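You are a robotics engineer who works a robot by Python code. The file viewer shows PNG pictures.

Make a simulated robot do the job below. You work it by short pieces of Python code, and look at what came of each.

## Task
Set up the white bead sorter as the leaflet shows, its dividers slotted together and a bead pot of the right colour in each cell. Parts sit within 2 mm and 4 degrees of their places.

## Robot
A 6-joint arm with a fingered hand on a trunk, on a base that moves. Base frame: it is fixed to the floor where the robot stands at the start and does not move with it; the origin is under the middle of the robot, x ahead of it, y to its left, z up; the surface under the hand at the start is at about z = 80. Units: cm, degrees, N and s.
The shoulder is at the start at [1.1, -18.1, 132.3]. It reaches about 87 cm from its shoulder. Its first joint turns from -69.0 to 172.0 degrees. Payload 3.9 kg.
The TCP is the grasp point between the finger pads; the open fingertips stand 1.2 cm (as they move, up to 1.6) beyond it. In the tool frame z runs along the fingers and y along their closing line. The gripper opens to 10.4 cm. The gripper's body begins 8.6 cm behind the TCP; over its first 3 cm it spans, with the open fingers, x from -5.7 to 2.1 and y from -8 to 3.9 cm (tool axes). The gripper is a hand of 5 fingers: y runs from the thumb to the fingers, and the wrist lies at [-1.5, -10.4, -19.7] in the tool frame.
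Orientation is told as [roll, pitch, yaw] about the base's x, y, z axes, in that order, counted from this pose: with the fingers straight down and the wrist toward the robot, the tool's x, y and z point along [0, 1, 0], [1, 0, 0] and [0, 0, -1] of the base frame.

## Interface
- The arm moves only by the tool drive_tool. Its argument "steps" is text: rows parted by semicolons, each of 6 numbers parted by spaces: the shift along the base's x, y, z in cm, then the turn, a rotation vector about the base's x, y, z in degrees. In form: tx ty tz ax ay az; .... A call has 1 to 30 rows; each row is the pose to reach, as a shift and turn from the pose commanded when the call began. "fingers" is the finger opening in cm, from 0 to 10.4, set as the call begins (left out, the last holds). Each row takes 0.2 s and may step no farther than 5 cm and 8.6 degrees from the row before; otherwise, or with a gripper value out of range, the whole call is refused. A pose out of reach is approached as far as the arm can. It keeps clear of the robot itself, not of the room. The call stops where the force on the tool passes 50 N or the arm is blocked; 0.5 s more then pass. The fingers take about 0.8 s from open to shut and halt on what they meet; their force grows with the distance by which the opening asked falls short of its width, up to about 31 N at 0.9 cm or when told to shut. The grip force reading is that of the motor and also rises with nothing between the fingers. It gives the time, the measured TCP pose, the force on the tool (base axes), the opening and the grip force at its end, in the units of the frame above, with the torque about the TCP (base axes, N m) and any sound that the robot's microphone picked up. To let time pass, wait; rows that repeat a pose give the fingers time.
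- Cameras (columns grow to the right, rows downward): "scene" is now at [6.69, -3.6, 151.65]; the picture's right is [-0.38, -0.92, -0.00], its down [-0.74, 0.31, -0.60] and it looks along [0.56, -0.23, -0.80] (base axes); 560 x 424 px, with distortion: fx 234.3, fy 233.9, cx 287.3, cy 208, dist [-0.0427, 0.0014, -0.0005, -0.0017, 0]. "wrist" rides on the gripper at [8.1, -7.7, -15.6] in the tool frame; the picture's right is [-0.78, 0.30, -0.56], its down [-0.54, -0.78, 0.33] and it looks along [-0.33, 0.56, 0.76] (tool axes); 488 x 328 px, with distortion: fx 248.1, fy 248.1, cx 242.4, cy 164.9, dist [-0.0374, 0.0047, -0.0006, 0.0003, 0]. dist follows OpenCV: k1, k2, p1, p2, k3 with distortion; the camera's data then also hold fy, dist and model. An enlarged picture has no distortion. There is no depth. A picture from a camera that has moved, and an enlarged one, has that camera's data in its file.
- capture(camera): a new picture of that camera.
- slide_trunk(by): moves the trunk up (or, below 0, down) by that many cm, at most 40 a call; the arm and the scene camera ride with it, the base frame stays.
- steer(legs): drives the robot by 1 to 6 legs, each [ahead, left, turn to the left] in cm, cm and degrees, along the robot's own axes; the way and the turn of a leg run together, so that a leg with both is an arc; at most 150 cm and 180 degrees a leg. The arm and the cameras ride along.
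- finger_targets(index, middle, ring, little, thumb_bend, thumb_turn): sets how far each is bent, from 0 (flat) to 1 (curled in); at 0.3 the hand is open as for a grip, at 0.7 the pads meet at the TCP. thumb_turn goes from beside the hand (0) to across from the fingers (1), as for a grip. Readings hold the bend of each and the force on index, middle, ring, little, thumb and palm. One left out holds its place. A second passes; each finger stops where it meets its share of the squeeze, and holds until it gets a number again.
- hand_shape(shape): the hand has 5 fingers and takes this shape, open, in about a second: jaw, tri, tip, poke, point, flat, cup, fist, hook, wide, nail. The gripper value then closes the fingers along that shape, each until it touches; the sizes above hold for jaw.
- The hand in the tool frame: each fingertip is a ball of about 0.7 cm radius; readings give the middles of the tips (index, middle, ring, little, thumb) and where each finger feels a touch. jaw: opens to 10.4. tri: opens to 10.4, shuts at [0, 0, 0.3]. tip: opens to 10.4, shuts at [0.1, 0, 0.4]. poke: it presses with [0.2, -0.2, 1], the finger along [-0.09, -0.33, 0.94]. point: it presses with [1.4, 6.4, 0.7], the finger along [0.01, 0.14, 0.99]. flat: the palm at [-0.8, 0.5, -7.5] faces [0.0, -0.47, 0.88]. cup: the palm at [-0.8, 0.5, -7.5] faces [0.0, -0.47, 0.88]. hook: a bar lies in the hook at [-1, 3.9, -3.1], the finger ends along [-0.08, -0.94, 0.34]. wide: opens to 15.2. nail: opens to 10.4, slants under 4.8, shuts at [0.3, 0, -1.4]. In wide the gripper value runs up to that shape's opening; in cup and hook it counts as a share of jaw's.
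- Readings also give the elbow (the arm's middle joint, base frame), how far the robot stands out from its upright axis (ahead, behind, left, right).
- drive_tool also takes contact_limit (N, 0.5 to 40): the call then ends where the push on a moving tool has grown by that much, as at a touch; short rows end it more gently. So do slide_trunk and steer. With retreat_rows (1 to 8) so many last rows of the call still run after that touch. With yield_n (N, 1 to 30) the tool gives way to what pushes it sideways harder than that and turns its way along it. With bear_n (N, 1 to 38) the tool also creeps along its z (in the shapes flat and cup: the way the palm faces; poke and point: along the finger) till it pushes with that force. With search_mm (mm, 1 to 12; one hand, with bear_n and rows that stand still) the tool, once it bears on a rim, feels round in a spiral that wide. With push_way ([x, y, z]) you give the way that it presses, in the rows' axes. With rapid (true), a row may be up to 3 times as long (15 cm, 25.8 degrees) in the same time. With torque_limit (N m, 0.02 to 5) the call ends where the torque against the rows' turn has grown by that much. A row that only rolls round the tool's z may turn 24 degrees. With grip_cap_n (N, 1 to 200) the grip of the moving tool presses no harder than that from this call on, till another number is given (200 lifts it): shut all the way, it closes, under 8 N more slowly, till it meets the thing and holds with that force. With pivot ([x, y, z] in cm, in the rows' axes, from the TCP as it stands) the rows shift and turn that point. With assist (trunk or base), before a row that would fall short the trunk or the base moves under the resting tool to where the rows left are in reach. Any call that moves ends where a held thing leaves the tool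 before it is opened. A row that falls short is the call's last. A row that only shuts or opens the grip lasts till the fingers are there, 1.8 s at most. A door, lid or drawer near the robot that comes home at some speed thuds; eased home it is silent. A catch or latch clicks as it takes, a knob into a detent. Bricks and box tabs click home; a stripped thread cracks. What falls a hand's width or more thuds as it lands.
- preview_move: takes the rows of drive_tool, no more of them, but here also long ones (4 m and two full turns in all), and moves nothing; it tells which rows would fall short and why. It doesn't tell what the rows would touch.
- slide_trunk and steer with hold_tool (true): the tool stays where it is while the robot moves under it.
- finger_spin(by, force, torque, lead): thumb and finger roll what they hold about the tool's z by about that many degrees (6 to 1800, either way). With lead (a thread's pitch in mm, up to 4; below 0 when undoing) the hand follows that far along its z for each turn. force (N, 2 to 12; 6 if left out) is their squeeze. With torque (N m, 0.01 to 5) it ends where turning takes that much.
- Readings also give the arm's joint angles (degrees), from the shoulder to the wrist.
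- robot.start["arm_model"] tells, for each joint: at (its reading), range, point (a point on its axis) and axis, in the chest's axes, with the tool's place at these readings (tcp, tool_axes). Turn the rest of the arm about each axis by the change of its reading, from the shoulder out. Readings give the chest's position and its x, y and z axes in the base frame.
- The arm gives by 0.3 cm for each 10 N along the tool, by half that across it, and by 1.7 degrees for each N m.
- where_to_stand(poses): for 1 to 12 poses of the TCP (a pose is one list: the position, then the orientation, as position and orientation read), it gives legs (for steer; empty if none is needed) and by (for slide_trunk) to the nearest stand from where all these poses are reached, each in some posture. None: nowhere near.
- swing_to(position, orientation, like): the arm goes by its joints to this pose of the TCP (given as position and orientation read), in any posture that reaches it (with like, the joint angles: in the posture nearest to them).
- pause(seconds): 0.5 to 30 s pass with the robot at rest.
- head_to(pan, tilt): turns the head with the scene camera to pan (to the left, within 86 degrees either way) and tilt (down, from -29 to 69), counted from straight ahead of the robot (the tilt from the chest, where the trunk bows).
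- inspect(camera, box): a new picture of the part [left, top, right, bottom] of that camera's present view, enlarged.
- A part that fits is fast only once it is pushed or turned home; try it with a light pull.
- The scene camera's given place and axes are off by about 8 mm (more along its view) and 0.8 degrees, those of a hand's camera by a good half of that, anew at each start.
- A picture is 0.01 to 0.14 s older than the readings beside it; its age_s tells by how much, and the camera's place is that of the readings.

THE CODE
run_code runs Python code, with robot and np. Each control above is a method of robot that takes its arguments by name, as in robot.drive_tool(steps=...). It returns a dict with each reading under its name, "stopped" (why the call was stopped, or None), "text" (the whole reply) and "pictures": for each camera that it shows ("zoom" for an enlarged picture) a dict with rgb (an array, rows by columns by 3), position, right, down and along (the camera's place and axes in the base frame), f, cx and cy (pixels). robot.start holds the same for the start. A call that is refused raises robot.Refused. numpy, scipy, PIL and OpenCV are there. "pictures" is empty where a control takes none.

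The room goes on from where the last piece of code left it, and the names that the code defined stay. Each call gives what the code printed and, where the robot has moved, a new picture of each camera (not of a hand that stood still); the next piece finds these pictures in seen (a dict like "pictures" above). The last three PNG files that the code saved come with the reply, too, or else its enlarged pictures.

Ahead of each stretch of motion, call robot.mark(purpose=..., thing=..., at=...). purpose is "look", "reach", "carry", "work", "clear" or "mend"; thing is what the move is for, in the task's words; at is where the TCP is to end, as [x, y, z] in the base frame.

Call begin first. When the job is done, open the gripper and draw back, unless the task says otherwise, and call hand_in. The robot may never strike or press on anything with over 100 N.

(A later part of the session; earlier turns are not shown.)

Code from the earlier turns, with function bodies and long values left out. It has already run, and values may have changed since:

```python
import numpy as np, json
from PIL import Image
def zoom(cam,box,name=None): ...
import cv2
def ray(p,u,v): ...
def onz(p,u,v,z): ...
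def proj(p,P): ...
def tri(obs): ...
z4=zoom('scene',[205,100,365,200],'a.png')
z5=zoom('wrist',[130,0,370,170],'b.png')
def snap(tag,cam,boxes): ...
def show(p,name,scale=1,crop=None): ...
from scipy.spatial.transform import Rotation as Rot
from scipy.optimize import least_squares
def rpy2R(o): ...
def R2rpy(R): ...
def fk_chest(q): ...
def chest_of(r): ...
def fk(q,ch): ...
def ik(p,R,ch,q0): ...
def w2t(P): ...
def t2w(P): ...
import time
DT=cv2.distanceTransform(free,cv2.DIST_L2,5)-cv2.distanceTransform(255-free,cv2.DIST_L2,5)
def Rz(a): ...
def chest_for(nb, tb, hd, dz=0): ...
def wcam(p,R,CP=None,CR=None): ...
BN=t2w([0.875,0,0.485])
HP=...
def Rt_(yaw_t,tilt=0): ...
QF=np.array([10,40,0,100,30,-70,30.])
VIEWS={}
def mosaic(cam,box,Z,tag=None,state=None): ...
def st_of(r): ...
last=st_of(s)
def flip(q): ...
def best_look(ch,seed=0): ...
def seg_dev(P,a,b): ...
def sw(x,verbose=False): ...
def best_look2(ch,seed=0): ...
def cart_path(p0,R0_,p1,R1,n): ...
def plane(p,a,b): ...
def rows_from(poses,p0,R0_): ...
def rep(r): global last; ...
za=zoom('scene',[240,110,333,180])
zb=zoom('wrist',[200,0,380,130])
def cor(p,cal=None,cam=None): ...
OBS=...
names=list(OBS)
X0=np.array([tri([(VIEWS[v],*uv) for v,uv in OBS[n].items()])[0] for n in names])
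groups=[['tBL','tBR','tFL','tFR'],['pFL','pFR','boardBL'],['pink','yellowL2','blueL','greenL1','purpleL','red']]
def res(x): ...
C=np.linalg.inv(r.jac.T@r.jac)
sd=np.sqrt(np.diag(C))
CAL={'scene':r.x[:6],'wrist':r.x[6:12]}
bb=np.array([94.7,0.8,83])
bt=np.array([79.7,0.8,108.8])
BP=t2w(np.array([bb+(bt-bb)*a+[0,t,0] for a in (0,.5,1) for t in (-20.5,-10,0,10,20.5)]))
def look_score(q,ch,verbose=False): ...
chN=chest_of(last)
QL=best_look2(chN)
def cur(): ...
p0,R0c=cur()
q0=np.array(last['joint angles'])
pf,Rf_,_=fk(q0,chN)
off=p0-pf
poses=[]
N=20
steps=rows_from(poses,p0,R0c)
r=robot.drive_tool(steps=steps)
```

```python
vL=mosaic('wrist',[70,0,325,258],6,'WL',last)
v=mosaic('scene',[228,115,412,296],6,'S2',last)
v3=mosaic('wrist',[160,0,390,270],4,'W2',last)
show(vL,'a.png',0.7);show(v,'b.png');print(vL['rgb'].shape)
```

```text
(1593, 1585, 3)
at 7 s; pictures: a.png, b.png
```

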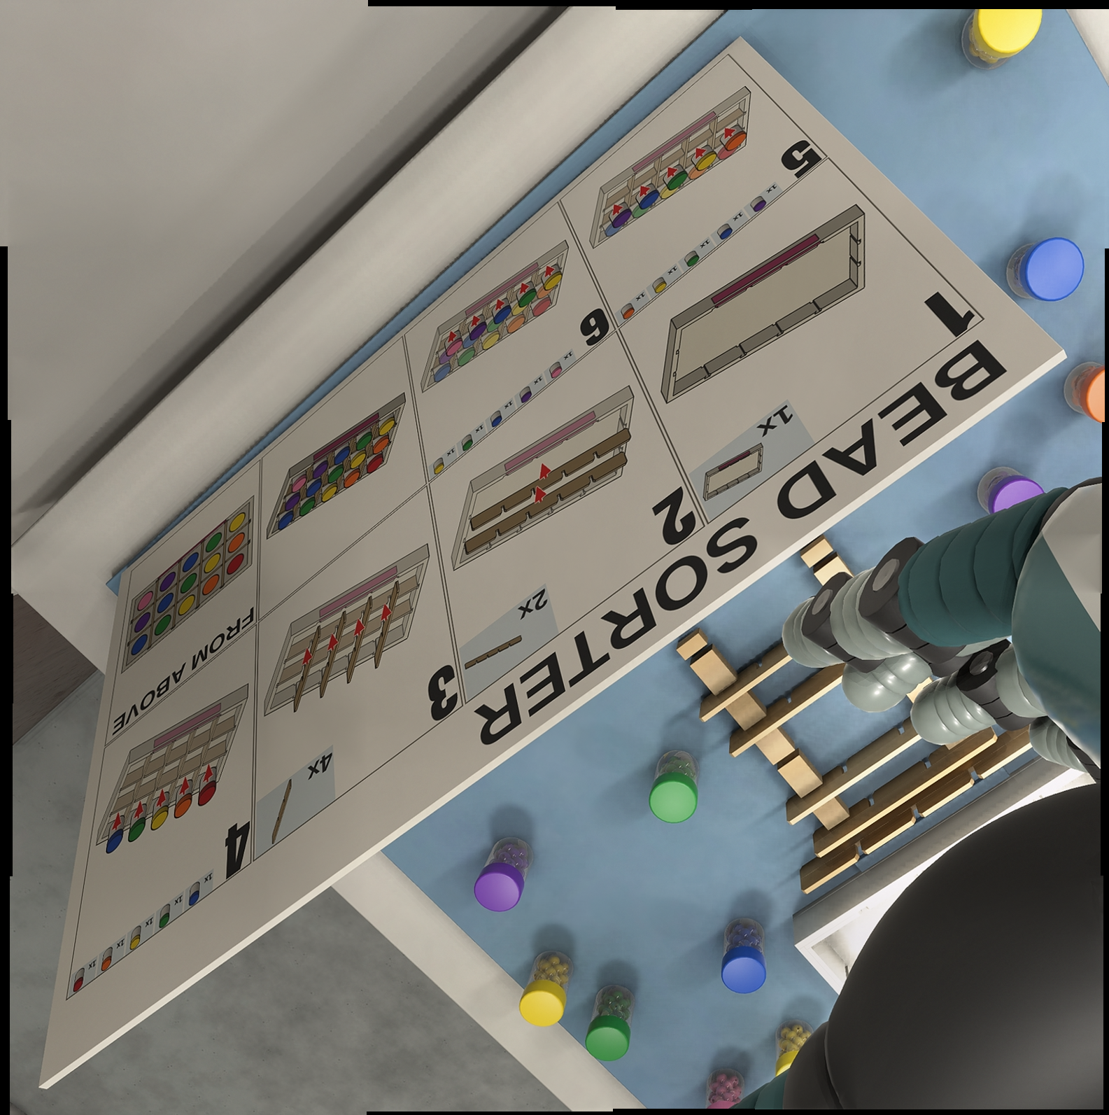

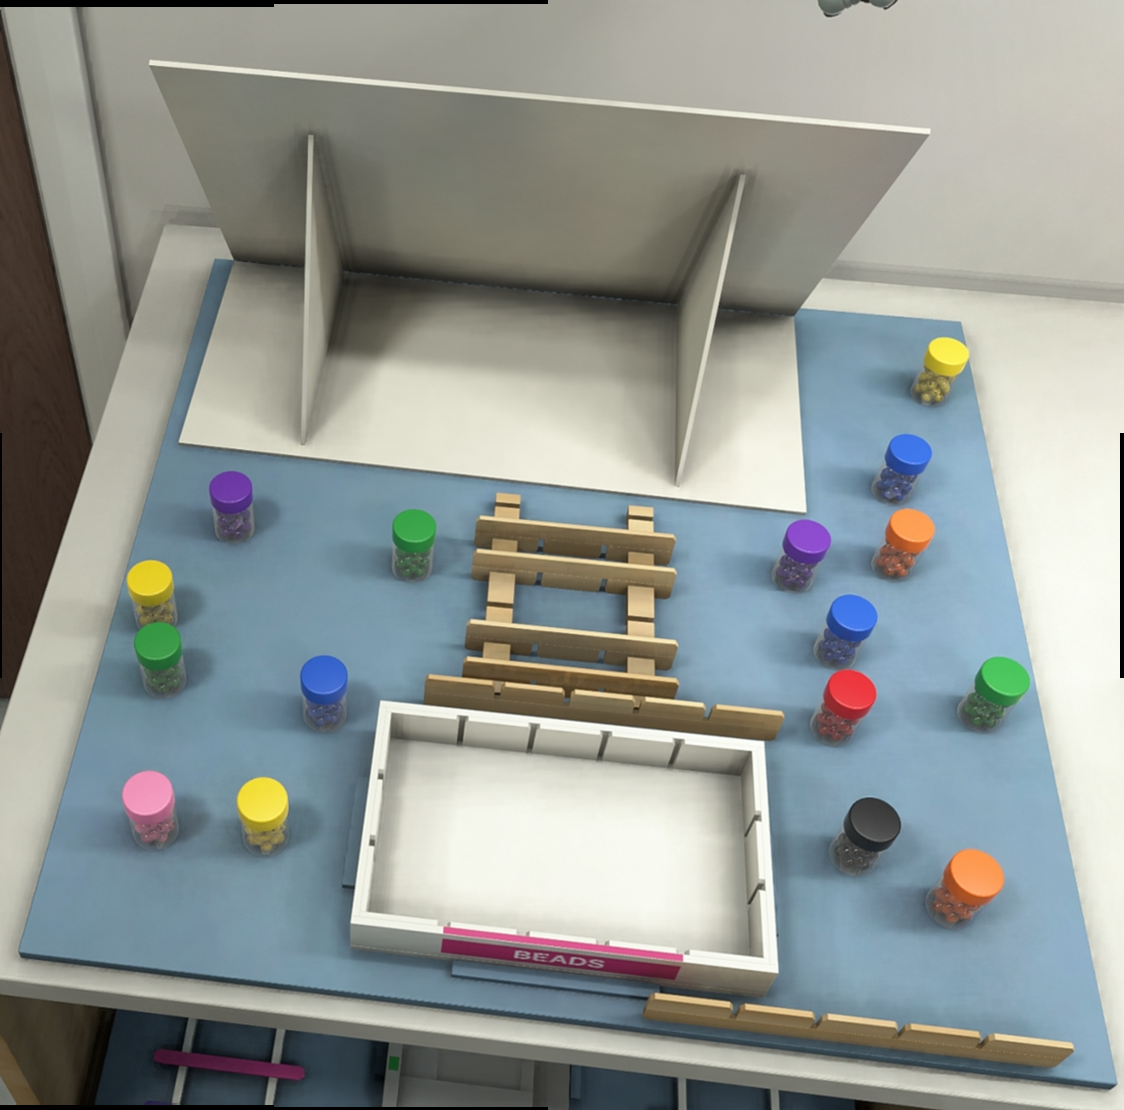

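```python
src=np.array([(1066,352),(39,1086),(123,568),(740,37)],np.float32)/0.7
dst=np.array([(0,0),(1680,0),(1680,1188),(0,1188)],np.float32)
Hh=cv2.getPerspectiveTransform(src,dst)
leaf=cv2.warpPerspective(vL['rgb'],Hh,(1680,1188),flags=cv2.INTER_CUBIC)
leaf=np.clip(leaf*1.4,0,255).astype(np.uint8)
show(leaf,'a.png',0.8);show(leaf,'b.png',1.4,crop=(820,650,1680,1188));show(leaf,'c.png',1.4,crop=(0,650,860,1188))
```

```text
at 7 s; pictures: a.png, b.png, c.png
```

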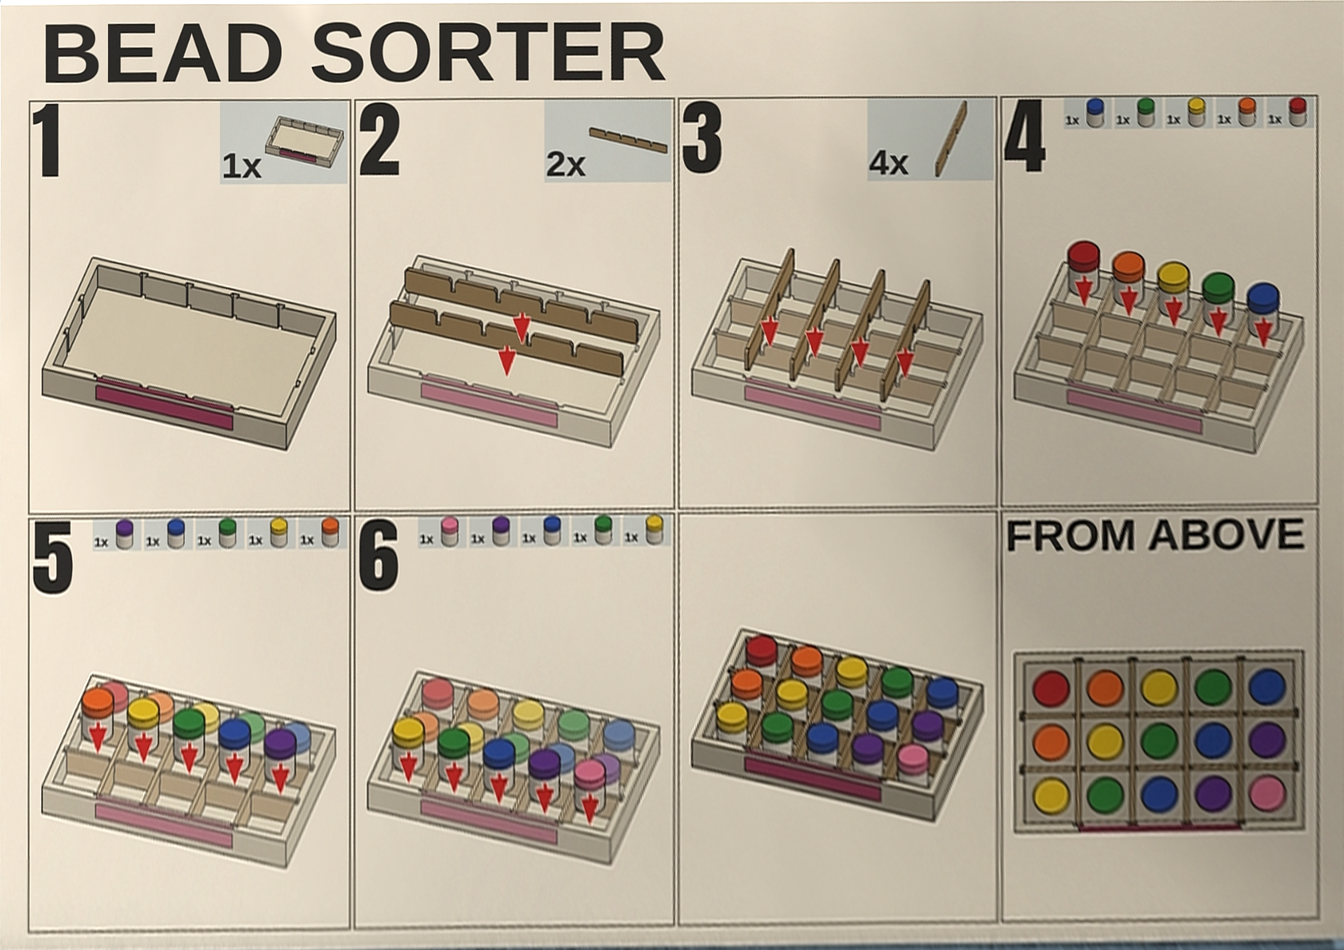

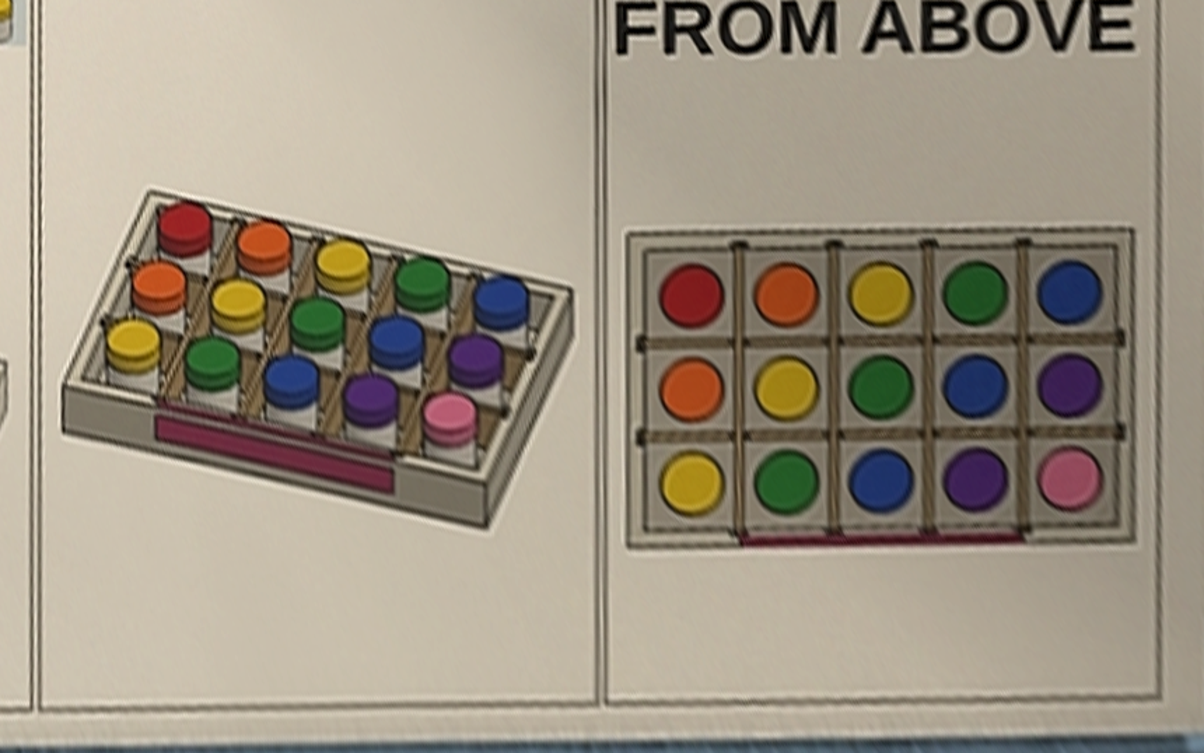

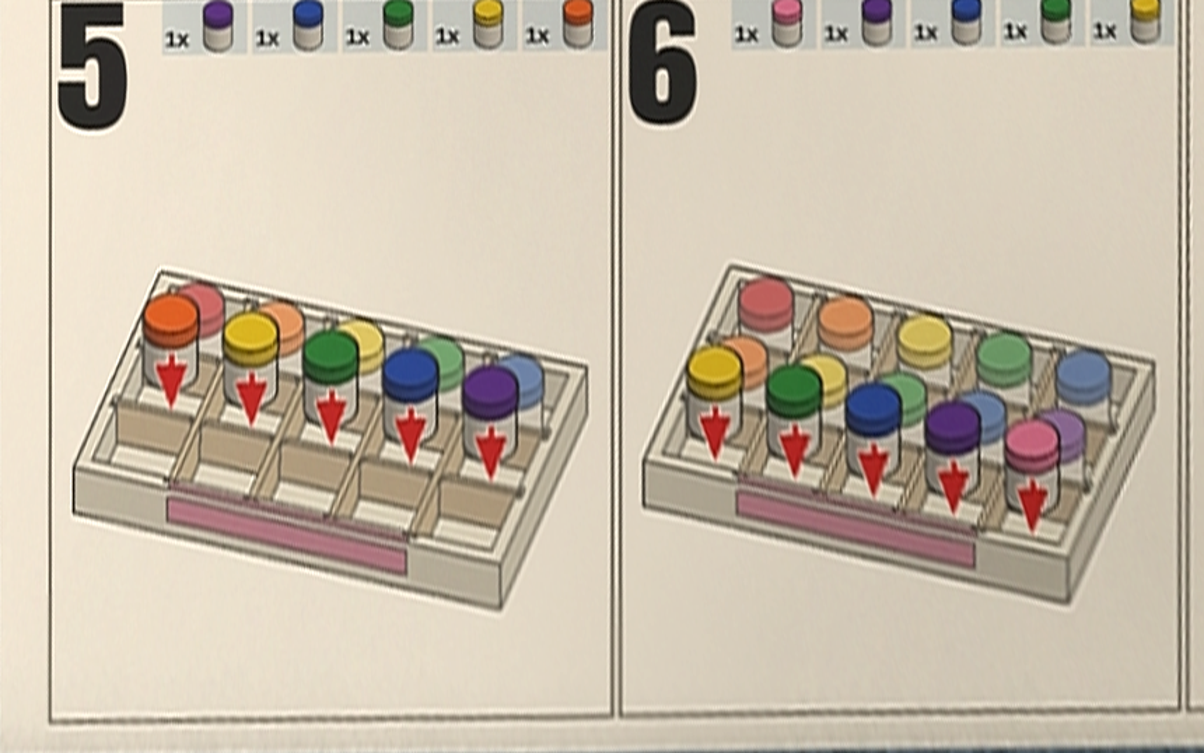

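```python
k=1/0.7
OBS['greenL1']['WL']=(673*k,798*k);OBS['purpleL']['WL']=(498*k,887*k);OBS['blueL']['WL']=(743*k,970*k);OBS['tBL']['WL']=(795*k,945*k)
OBS['yellowL1']=dict(S0=(98,281),W0=(400,83),S1=(150,332),W1=(448,114),WL=(542*k,1003*k))
OBS['greenL2']=dict(S0=(112,338),W0=(333,138),S1=(158,395),W1=(370,172),WL=(607*k,1038*k))
OBS['blueR1']=dict(S0=(801,91),S1=(908,205),WL=(1054*k,268*k))
OBS['topL']['WL']=(46*k,1089*k);OBS['topL']['S2']=(150,65)
OBS['topR']=dict(z4=(484,102),S2=(929,133),WL=(1064*k,359*k))
OBS['purpleR']=dict(W0=(1001,620),S1=(807,292))
OBS['blueR2']=dict(S0=(764,241),S1=(852,368),W0=(974,716))
OBS['orangeR1']=dict(S0=(808,158),S1=(910,282))
OBS['yellowR']=dict(S1=(946,108),WL=(1009*k,22*k))
OBS['greenR']=dict(S0=(904,281),S1=(1003,431))
OBS['black']=dict(S0=(800,419),S1=(873,573))
OBS['orangeR2']=dict(S0=(894,456),S1=(974,626))
POTN=['pink','yellowL2','blueL','greenL1','purpleL','red','yellowL1','greenL2','blueR1','purpleR','blueR2','orangeR1','yellowR','greenR','black','orangeR2']
groups=[['tBL','tBR','tFL','tFR'],['pFL','pFR','boardBL'],POTN,['topL','topR']]
names=list(OBS)
X0=np.array([onz(cor(VIEWS[list(OBS[n])[0]]),*list(OBS[n].values())[0],86 if 'top' not in n.lower() else 106) for n in names])
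r=least_squares(res,np.r_[CAL['scene'],CAL['wrist'],X0.ravel()],loss='soft_l1')
print(r.cost,len(r.fun),r.x[:12])
C=np.linalg.inv(r.jac.T@r.jac);sd=np.sqrt(np.diag(C));print(sd[:12])
XP={}
for i,n in enumerate(names): XP[n]=w2t(r.x[12+3*i:15+3*i]);print(n,XP[n],sd[12+3*i:15+3*i])
CAL={'scene':r.x[:6],'wrist':r.x[6:12]}
```

```text
37.051102706742675 219 [ 0.16 -0.75  0.1   0.61 -0.19 -0.99  0.55  0.45  0.12 -0.63 -0.48 -0.36]
[0.23 0.3  0.29 0.18 0.15 0.15 0.26 0.12 0.27 0.13 0.17 0.16]
tBL [56.46  4.7  84.98] [0.14 0.12 0.32]
tBR [ 57.07 -16.59  84.97] [0.19 0.11 0.32]
tFL [43.2   4.4  84.97] [0.13 0.11 0.32]
tFR [ 43.76 -16.87  84.95] [0.16 0.11 0.32]
pFL [76.92 21.19 81.88] [0.34 0.16 0.46]
pFR [ 77.06 -20.6   81.88] [0.33 0.25 0.46]
pink [48.45 16.05 85.78] [0.12 0.12 0.31]
yellowL2 [48.97 10.03 85.77] [0.12 0.11 0.3 ]
blueL [57.2   8.06 85.76] [0.13 0.12 0.31]
greenL1 [68.69  4.31 85.78] [0.15 0.12 0.3 ]
purpleL [70.11 16.01 85.76] [0.14 0.14 0.3 ]
red [ 60.64 -21.33  85.78] [0.19 0.1  0.31]
supTop [ 83.8   12.86 102.27] [0.5 0.2 0.4]
boardBL [95.96 21.24 81.88] [0.46 0.2  0.46]
topL [ 80.7   21.1  108.14] [0.13 0.19 0.28]
yellowL1 [62.42 19.28 85.75] [0.13 0.14 0.31]
greenL2 [58.06 17.79 85.75] [0.13 0.13 0.31]
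blueR1 [ 79.63 -26.16  85.76] [0.21 0.11 0.3 ]
topR [ 80.74 -20.38 108.12] [0.19 0.13 0.28]
purpleR [ 71.38 -19.43  85.77] [0.21 0.11 0.31]
blueR2 [ 65.93 -21.71  85.77] [0.2  0.1  0.31]
orangeR1 [ 73.15 -25.66  85.77] [0.23 0.12 0.31]
yellowR [ 89.   -29.42  85.79] [0.23 0.12 0.3 ]
greenR [ 62.77 -29.86  85.77] [0.21 0.11 0.31]
black [ 52.6  -21.91  85.77] [0.18 0.1  0.31]
orangeR2 [ 50.23 -26.78  85.77] [0.19 0.1  0.31]
at 7 s; pictures: none, as the robot has not moved
```

```python
from scipy.ndimage import map_coordinates, gaussian_filter
from scipy.spatial import ConvexHull
PAR=dict(tn=50.12,tt=-6.09,tyaw=1.55,ta=10.65,tb=6.65,tz=84.97,tw=0.72,
 pz=85.77,pr=1.3,ph=1.1,pf=0.1,
 pln=77.0,plyaw=0.15,pll=21.2,plr=-20.6,plz=81.88,
 btn=80.7,btz=108.1)
for n in POTN: PAR[n+'_n'],PAR[n+'_t']=XP[n][:2]
def frame(cn,ct,yaw):
    c,s_=np.cos(np.radians(yaw)),np.sin(np.radians(yaw))
    return lambda L: np.c_[cn+c*L[:,0]-s_*L[:,1],ct+s_*L[:,0]+c*L[:,1],L[:,2]]
def seg(a,b,n): return np.array(a,float)+np.linspace(0,1,n)[:,None]*(np.array(b,float)-np.array(a,float))
def m_tray(P):
    F=frame(P['tn'],P['tt'],P['tyaw']);a,b,z,w=P['ta'],P['tb'],P['tz'],P['tw'];E={}
    E['oB']=F(seg([b,-a+.4,z],[b,a-.4,z],30));E['oF']=F(seg([-b,-a+.4,z],[-b,a-.4,z],30))
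    E['oL']=F(seg([-b+.4,a,z],[b-.4,a,z],20));E['oR']=F(seg([-b+.4,-a,z],[b-.4,-a,z],20))
    tt=np.concatenate([c+np.linspace(-1.3,1.3,5) for c in (-8,-4,0,4,8)]);nn=np.concatenate([c+np.linspace(-1.3,1.3,5) for c in (-4,0,4)])
    o=np.ones_like
    E['iB']=F(np.c_[o(tt)*(b-w),tt,o(tt)*z]);E['iF']=F(np.c_[-o(tt)*(b-w),tt,o(tt)*z])
    E['iL']=F(np.c_[nn,o(nn)*(a-w),o(nn)*z]);E['iR']=F(np.c_[nn,-o(nn)*(a-w),o(nn)*z])
    return E
def m_plate(P):
    F=frame(P['pln'],0,P['plyaw']);z=P['plz']
    return dict(plL=F(seg([.5,P['pll'],z],[12,P['pll'],z],12)),plR=F(seg([.5,P['plr'],z],[12,P['plr'],z],12)))
ANG=np.radians(np.arange(0,360,10));CS=np.c_[np.cos(ANG),np.sin(ANG)]
def m_pot(P,n):
    c=np.array([P[n+'_n'],P[n+'_t']]);r_,z,h,f=P['pr'],P['pz'],P['ph'],P['pf'];o=np.ones(len(ANG))
    return np.r_[np.c_[c+CS*(r_-f),o*z],np.c_[c+CS*r_,o*(z-f)],np.c_[c+CS*r_,o*(z-h)]]
def getG(v):
    if 'G' not in v: v['G']=gaussian_filter(v['rgb'].astype(np.float32),(0.8,0.8,0))
    return v['G']
def search(v,uv,nrm,R=4,thr=6):
    G=getG(v);ss=np.arange(-R-1,R+1.01,0.25);tn=np.c_[-nrm[:,1],nrm[:,0]]
    prof=0
    for dt in(-1,0,1):
        pts=uv[:,None,:]+ss[None,:,None]*nrm[:,None,:]+dt*tn[:,None,:]
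        prof=prof+np.stack([map_coordinates(G[...,c],[pts[...,1],pts[...,0]],order=1,mode='nearest') for c in range(3)],-1)/3
    g=np.linalg.norm(prof[:,6:]-prof[:,:-6],axis=2)/1.5;sc=ss[3:-3]
    i=g.argmax(1);ar=np.arange(len(uv));ok=(i>0)&(i<len(sc)-1)&(g[ar,i]>thr)
    i=np.clip(i,1,len(sc)-2);a,b,c=g[ar,i-1],g[ar,i],g[ar,i+1];d=sc[i]+0.25*0.5*(a-c)/np.minimum(a-2*b+c,-1e-6)
    H,W=G.shape[:2];ok&=(uv[:,0]>18)&(uv[:,1]>18)&(uv[:,0]<W-18)&(uv[:,1]<H-18)
    return uv+d[:,None]*nrm,ok,b
def handfree(v,uv):
    if v['cam']!='wrist': return np.ones(len(uv),bool)
    x=(uv[:,0]-v['cx'])/v['f']*248.1+242.4;y=(uv[:,1]-v['cy'])/v['f']*248.1+164.9
    return DT[np.clip(y,1,326).astype(int),np.clip(x,1,486).astype(int)]>1 if v.get('mask',True) else np.ones(len(uv),bool)
MODELS={'tray':m_tray,'plate':m_plate}
def allpts(P):
    E={}
    for m in MODELS.values(): E.update(m(P))
    for n in POTN: E[n]=m_pot(P,n)
    return E
VN={}   # per-view pose noise
def vcam(tag,cal=None,vn=None):
    v=VIEWS[tag];c=(cal or CAL)[v['cam']]+(vn or VN).get(tag,0)
    return cor(v,{v['cam']:c})
USE={}  # tag -> predicate(edge name)
def measure(tags,R=4):
    E=allpts(PAR);M=[]
    for tag in tags:
        c=vcam(tag);v=VIEWS[tag]
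        for k_,X in E.items():
            if not USE.get(tag,lambda k:True)(k_): continue
            Xw=t2w(X)
            if ((Xw-c['position'])@c['along']).min()<2: continue
            uv=proj(c,Xw)
            if k_ in POTN:
                idx=ConvexHull(uv).vertices;u=uv[idx];tn=np.roll(u,-1,0)-np.roll(u,1,0)
                l1=np.linalg.norm(np.roll(u,-1,0)-u,axis=1);l0=np.roll(l1,1);keep=np.maximum(l0,l1)<3*np.median(l1)
                idx,u,tn=idx[keep],u[keep],tn[keep]
            else:
                idx=np.arange(len(uv));u=uv;tn=np.tile(uv[-1]-uv[0],(len(uv),1))
            nr=np.c_[tn[:,1],-tn[:,0]];nr/=np.linalg.norm(nr,axis=1)[:,None]
            m,ok,g=search(v,u,nr,R);ok&=handfree(v,u)
            if ok.sum()>=3: M.append((tag,k_,idx[ok],m[ok],nr[ok]))
    return M
def fit(M,free,calfree=True,vnoise=(),verbose=True,prior=None):
    global CAL
    tags=sorted({m[0] for m in M});nf=len(free)
    x0=np.r_[[PAR[k_] for k_ in free],(np.r_[CAL['scene'],CAL['wrist']] if calfree else []),np.concatenate([VN.get(t,np.zeros(6)) for t in vnoise]) if len(vnoise) else []]
    def unpack(x):
        P=dict(PAR);P.update(zip(free,x[:nf]));i=nf;cal=CAL
        if calfree: cal={'scene':x[i:i+6],'wrist':x[i+6:i+12]};i+=12
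        vn=dict(VN);vn['_']=0
        for t in vnoise: vn[t]=x[i:i+6];i+=6
        return P,cal,vn
    def f(x,split=False):
        P,cal,vn=unpack(x);E=allpts(P);C={t:vcam(t,cal,vn) for t in tags};out=[]
        for tag,k_,idx,m,nr in M: out.append(((proj(C[tag],t2w(E[k_][idx]))-m)*nr).sum(1))
        if split: return out
        e=np.concatenate(out)/0.7;e=np.sign(e)*np.sqrt(np.log1p(e*e))*0.6
        pr=[(x[:nf]-x0[:nf])/3]
        if calfree: pr+=[cal['scene']/0.6,cal['wrist']/0.35]
        for t in vnoise: pr.append(vn[t]/np.array([.03,.03,.03,.05,.05,.05]))
        if prior: pr.append(np.array(prior(P)))
        return np.concatenate([e]+pr)
    r=least_squares(f,x0,max_nfev=25,x_scale='jac')
    P,cal,vn=unpack(r.x);PAR.update(P);CAL=cal;vn.pop('_');VN.update(vn)
    sd=np.sqrt(np.diag(np.linalg.inv(r.jac.T@r.jac)))
    if verbose:
        o=f(r.x,True)
        print('med|e|',{t:round(float(np.median(np.abs(np.concatenate([e for e,m in zip(o,M) if m[0]==t])))),2) for t in tags})
        print({k_:(round(PAR[k_],2),round(s_,2)) for k_,s_ in zip(free,sd.tolist()) if k_.split('_')[0] not in POTN or verbose==2})
        if calfree: print('cal',CAL,'sd',sd[nf:nf+12])
    PAR.update({k_:float(v_) for k_,v_ in PAR.items()})
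    return r
def overlay(tag,M=None,name='a.png',crop=None,scale=1,extra=None):
    v=VIEWS[tag];c=vcam(tag);im=Image.fromarray(v['rgb'])
    x0,y0=(crop[0],crop[1]) if crop else (0,0)
    if crop: im=im.crop(crop)
    im=np.array(im.resize((int(im.width*scale),int(im.height*scale)),Image.BICUBIC))
    def dots(uv,col):
        for u in uv:
            q=((u-[x0,y0])+0.5)*scale-0.5
            if np.abs(q).max()<5000: cv2.circle(im,(int(q[0]*8),int(q[1]*8)),8,col,-1,cv2.LINE_AA,3)
    if extra is None:
        for k_,X in allpts(PAR).items():
            uv=proj(c,t2w(X))
            if k_ in POTN: uv=uv[ConvexHull(uv).vertices]
            dots(uv,(255,0,0))
    else: dots(proj(c,t2w(extra)),(255,0,0))
    Image.fromarray(im).save(name)
overlay('W1',name='a.png',crop=(50,50,900,900),scale=1.3);overlay('S2',name='b.png',crop=(280,480,1080,1080),scale=1.4)
```

```text
at 7 s; pictures: a.png, b.png
```

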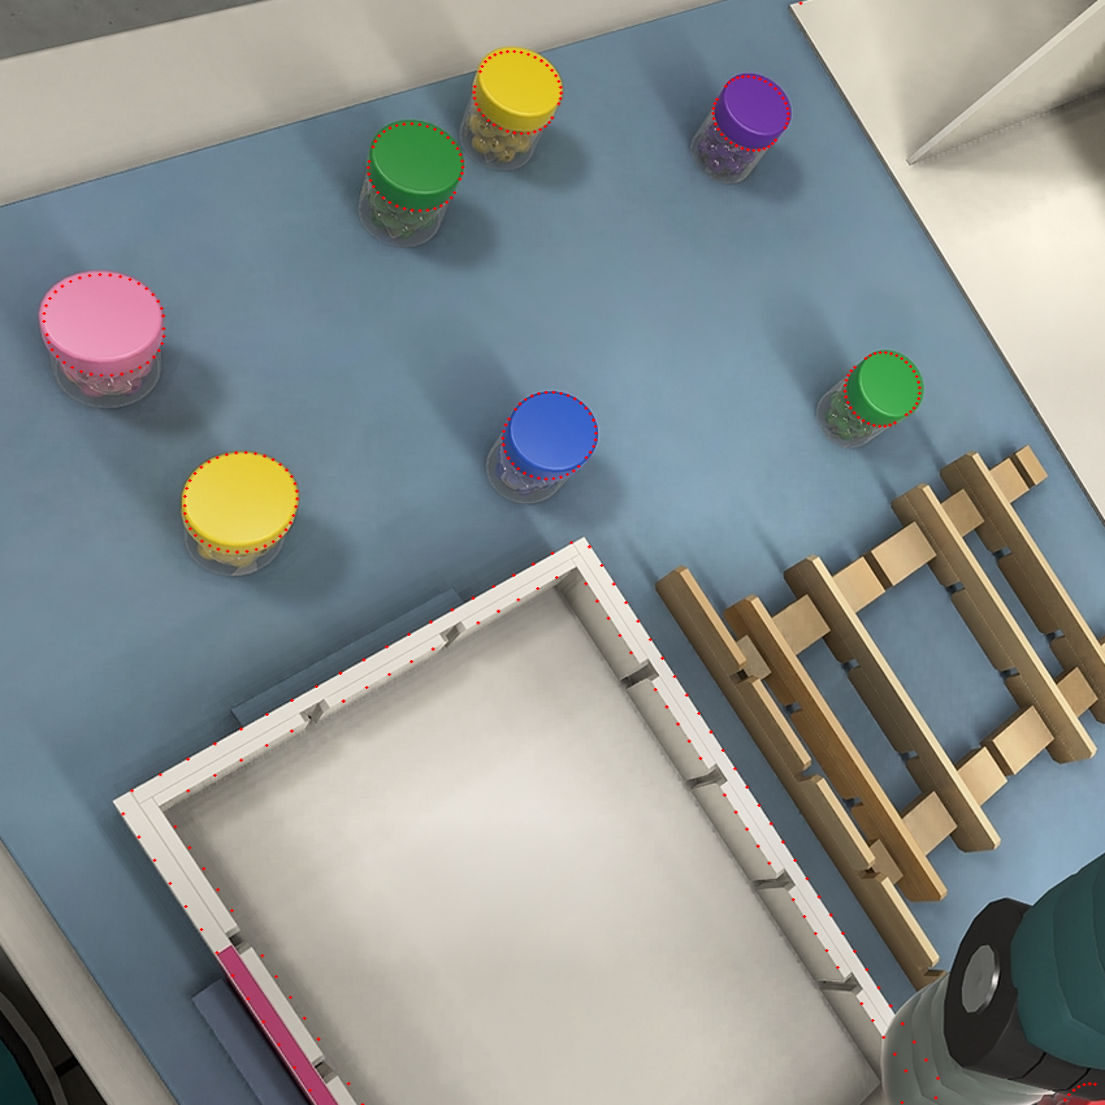

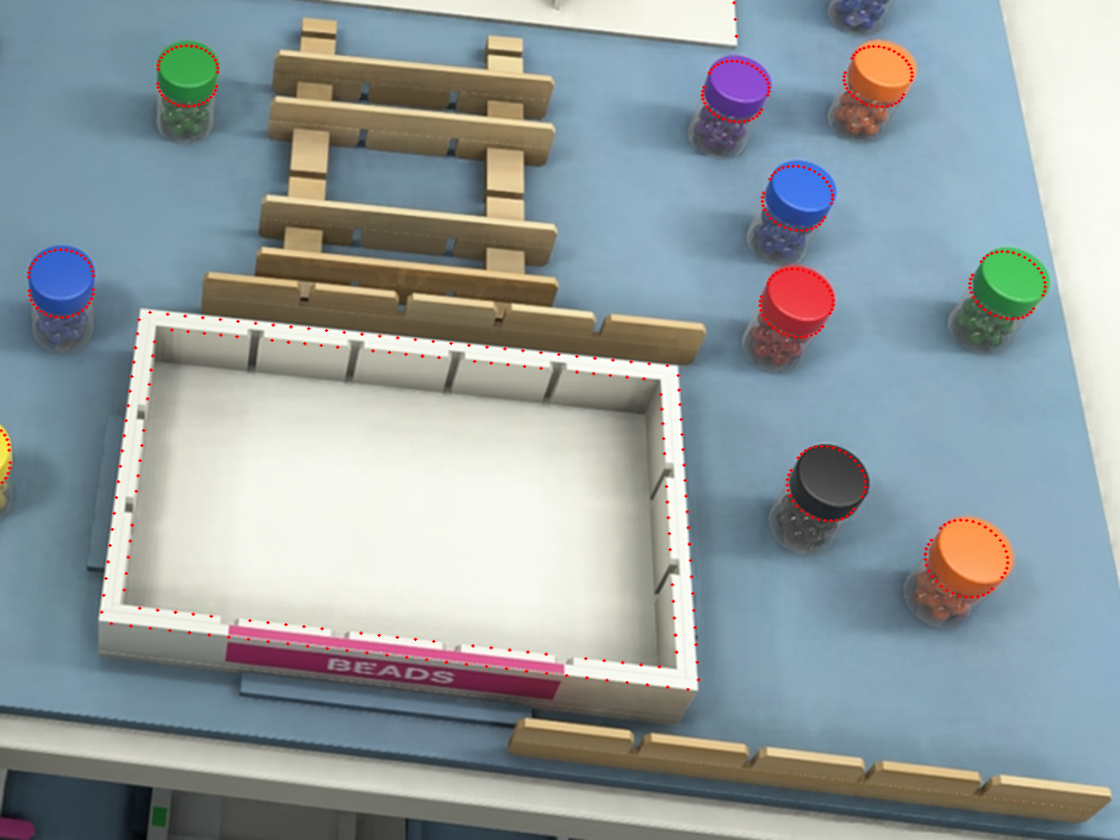

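```python
PAR['pr']=1.34;PAR['tw']=0.8
USE['WL']=lambda k:k in('greenL1','purpleL','yellowL1','greenL2','blueL','blueR1','orangeR1','purpleR')
USE['W2']=lambda k:k in('greenL1','purpleL','yellowL1','greenL2','blueL','blueR1','orangeR1','purpleR','greenR','yellowR')
USE['S0']=lambda k:k not in('purpleR','yellowR','plR')
USE['W0']=lambda k:k not in('black','orangeR1','blueR1','yellowR','greenR')
USE['W1']=lambda k:k not in('black','blueR1','yellowR','purpleR','plR','orangeR2')
TAGS=['S0','S1','S2','W0','W1','WL','W2']
FREE=['tn','tt','tyaw','ta','tb','tz','tw','pz','pr','ph']+[n+x for n in POTN for x in('_n','_t')]
USE0=dict(USE)
del MODELS['plate']
t0=time.time()
for it in range(3):
    M=measure(TAGS,R=4 if it<2 else 3);fit(M,FREE,vnoise=())
print(time.time()-t0)
M=measure(TAGS,R=3);fit(M,FREE,vnoise=TAGS,verbose=2);print(VN)
```

```text
med|e| {'S0': 0.31, 'S1': 0.18, 'S2': 0.43, 'W0': 0.29, 'W1': 1.47, 'W2': 0.45, 'WL': 0.92}
{'tn': (np.float64(50.12), 0.06), 'tt': (np.float64(-5.98), 0.07), 'tyaw': (np.float64(1.12), 0.07), 'ta': (np.float64(10.66), 0.01), 'tb': (np.float64(6.69), 0.01), 'tz': (np.float64(84.93), 0.15), 'tw': (np.float64(0.71), 0.01), 'pz': (np.float64(86.1), 0.15), 'pr': (np.float64(1.31), 0.0), 'ph': (np.float64(1.17), 0.01)}
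cal {'scene': array([ 0.19, -0.34,  0.06,  0.94, -0.24, -0.76]), 'wrist': array([ 0.44,  0.54,  0.02, -0.49, -0.4 , -0.1 ])} sd [0.08 0.08 0.15 0.05 0.05 0.06 0.11 0.05 0.14 0.04 0.06 0.07]
med|e| {'S0': 0.24, 'S1': 0.16, 'S2': 0.33, 'W0': 0.21, 'W1': 1.52, 'W2': 0.27, 'WL': 0.24}
{'tn': (np.float64(50.2), 0.05), 'tt': (np.float64(-5.83), 0.06), 'tyaw': (np.float64(1.16), 0.06), 'ta': (np.float64(10.67), 0.01), 'tb': (np.float64(6.69), 0.01), 'tz': (np.float64(84.72), 0.13), 'tw': (np.float64(0.71), 0.01), 'pz': (np.float64(85.85), 0.13), 'pr': (np.float64(1.32), 0.0), 'ph': (np.float64(1.15), 0.01)}
cal {'scene': array([ 0.04, -0.41,  0.27,  0.84, -0.24, -0.81]), 'wrist': array([ 0.32,  0.42,  0.24, -0.52, -0.47, -0.15])} sd [0.07 0.07 0.13 0.05 0.05 0.05 0.09 0.05 0.12 0.03 0.06 0.06]
med|e| {'S0': 0.2, 'S1': 0.17, 'S2': 0.3, 'W0': 0.18, 'W1': 1.51, 'W2': 0.23, 'WL': 0.22}
{'tn': (np.float64(50.23), 0.05), 'tt': (np.float64(-5.77), 0.06), 'tyaw': (np.float64(1.17), 0.06), 'ta': (np.float64(10.68), 0.01), 'tb': (np.float64(6.7), 0.01), 'tz': (np.float64(84.62), 0.13), 'tw': (np.float64(0.71), 0.0), 'pz': (np.float64(85.75), 0.13), 'pr': (np.float64(1.32), 0.0), 'ph': (np.float64(1.14), 0.01)}
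cal {'scene': array([-0.04, -0.42,  0.34,  0.81, -0.23, -0.82]), 'wrist': array([ 0.25,  0.38,  0.3 , -0.52, -0.47, -0.15])} sd [0.07 0.07 0.13 0.05 0.05 0.05 0.09 0.05 0.12 0.03 0.05 0.06]
11.330148696899414
med|e| {'S0': 0.14, 'S1': 0.12, 'S2': 0.13, 'W0': 0.12, 'W1': 0.15, 'W2': 0.2, 'WL': 0.22}
{'tn': (np.float64(50.13), 0.09), 'tt': (np.float64(-5.9), 0.13), 'tyaw': (np.float64(1.27), 0.09), 'ta': (np.float64(10.65), 0.03), 'tb': (np.float64(6.68), 0.02), 'tz': (np.float64(84.89), 0.24), 'tw': (np.float64(0.71), 0.01), 'pz': (np.float64(85.92), 0.24), 'pr': (np.float64(1.32), 0.0), 'ph': (np.float64(1.14), 0.01), 'pink_n': (np.float64(48.47), 0.09), 'pink_t': (np.float64(16.22), 0.16), 'yellowL2_n': (np.float64(48.97), 0.09), 'yellowL2_t': (np.float64(10.14), 0.15), 'blueL_n': (np.float64(57.19), 0.08), 'blueL_t': (np.float64(8.18), 0.15), 'greenL1_n': (np.float64(68.71), 0.08), 'greenL1_t': (np.float64(4.47), 0.14), 'purpleL_n': (np.float64(70.14), 0.08), 'purpleL_t': (np.float64(16.15), 0.17), 'red_n': (np.float64(60.56), 0.09), 'red_t': (np.float64(-21.13), 0.13), 'yellowL1_n': (np.float64(62.44), 0.08), 'yellowL1_t': (np.float64(19.46), 0.17), 'greenL2_n': (np.float64(58.08), 0.08), 'greenL2_t': (np.float64(17.95), 0.17), 'blueR1_n': (np.float64(79.66), 0.1), 'blueR1_t': (np.float64(-26.07), 0.13), 'purpleR_n': (np.float64(71.41), 0.09), 'purpleR_t': (np.float64(-19.28), 0.13), 'blueR2_n': (np.float64(65.97), 0.09), 'blueR2_t': (np.float64(-21.62), 0.13), 'orangeR1_n': (np.float64(73.23), 0.1), 'orangeR1_t': (np.float64(-25.59), 0.13), 'yellowR_n': (np.float64(89.25), 0.12), 'yellowR_t': (np.float64(-29.48), 0.14), 'greenR_n': (np.float64(62.73), 0.1), 'greenR_t': (np.float64(-29.73), 0.13), 'black_n': (np.float64(52.47), 0.1), 'black_t': (np.float64(-21.76), 0.12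), 'orangeR2_n': (np.float64(50.16), 0.1), 'orangeR2_t': (np.float64(-26.68), 0.13)}
cal {'scene': array([ 0.09, -0.58,  0.25,  0.71, -0.23, -0.92]), 'wrist': array([ 0.39,  0.41,  0.23, -0.56, -0.47, -0.25])} sd [0.14 0.12 0.29 0.06 0.07 0.08 0.16 0.08 0.22 0.05 0.06 0.09]
{'S0': array([ 0.01, -0.01,  0.01,  0.02,  0.01,  0.01]), 'S1': array([ 0.  ,  0.  ,  0.02, -0.  , -0.01, -0.01]), 'S2': array([-0.01,  0.01, -0.02, -0.02, -0.  , -0.01]), 'W0': array([-0.01, -0.  , -0.04, -0.01, -0.04, -0.01]), 'W1': array([-0.  , -0.  ,  0.05,  0.01,  0.01,  0.  ]), 'WL': array([ 0.01,  0.  , -0.  , -0.  ,  0.01,  0.01]), 'W2': array([ 0.01,  0.  , -0.01, -0.01,  0.02, -0.  ])}
at 7 s; pictures: none, as the robot has not moved
```

```python
def T3(**kw):
    X,e=tri([(vcam(k_),*uv) for k_,uv in kw.items()]);return w2t(X),np.round(e,2)
D0=dict(L2=[dict(S2=(428,678),W1=(573,489),W0=(569,429)),dict(S2=(782,713),W0=(838,749))],
 S1=[dict(S2=(466,660),W1=(627,512)),dict(S2=(677,681),W1=(772,737))],
 S2=[dict(S2=(468,623),W1=(677,482)),dict(S2=(676,643),W1=(814,699))],
 S3=[dict(S2=(476,552),W1=(761,427)),dict(S2=(675,571),W1=(887,629))],
 S4=[dict(S2=(479,519),W1=(798,402)),dict(S2=(674,537),W1=(921,598))],
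 L1=[dict(S2=(652,997),W0=(437,928))])
for k_,v_ in D0.items(): print(k_,[T3(**o) for o in v_])
show(VIEWS['W0'],'a.png',3,crop=(530,330,930,780));show(VIEWS['W0'],'b.png',3.5,crop=(400,860,700,1170));show(VIEWS['W1'],'c.png',3,crop=(480,380,950,830))
```

```text
L2 [(array([58.87,  2.4 , 84.18]), array([0.02, 0.02, 0.03])), (array([ 58.79, -17.32,  85.17]), array([0.06, 0.06]))]
S1 [(array([60.27,  0.35, 84.46]), array([0.01, 0.01])), (array([ 60.56, -11.64,  84.43]), array([0.08, 0.08]))]
S2 [(array([63.24,  0.4 , 84.01]), array([0.11, 0.11])), (array([ 63.17, -11.58,  84.52]), array([0.05, 0.05]))]
S3 [(array([68.46,  0.47, 84.26]), array([0.07, 0.07])), (array([ 68.45, -11.44,  84.55]), array([0.09, 0.09]))]
S4 [(array([71.04,  0.54, 84.35]), array([0.06, 0.06])), (array([ 71.03, -11.36,  84.68]), array([0.07, 0.07]))]
L1 [(array([ 41.83, -10.59,  84.27]), array([0.05, 0.05]))]
at 7 s; pictures: a.png, b.png, c.png
```

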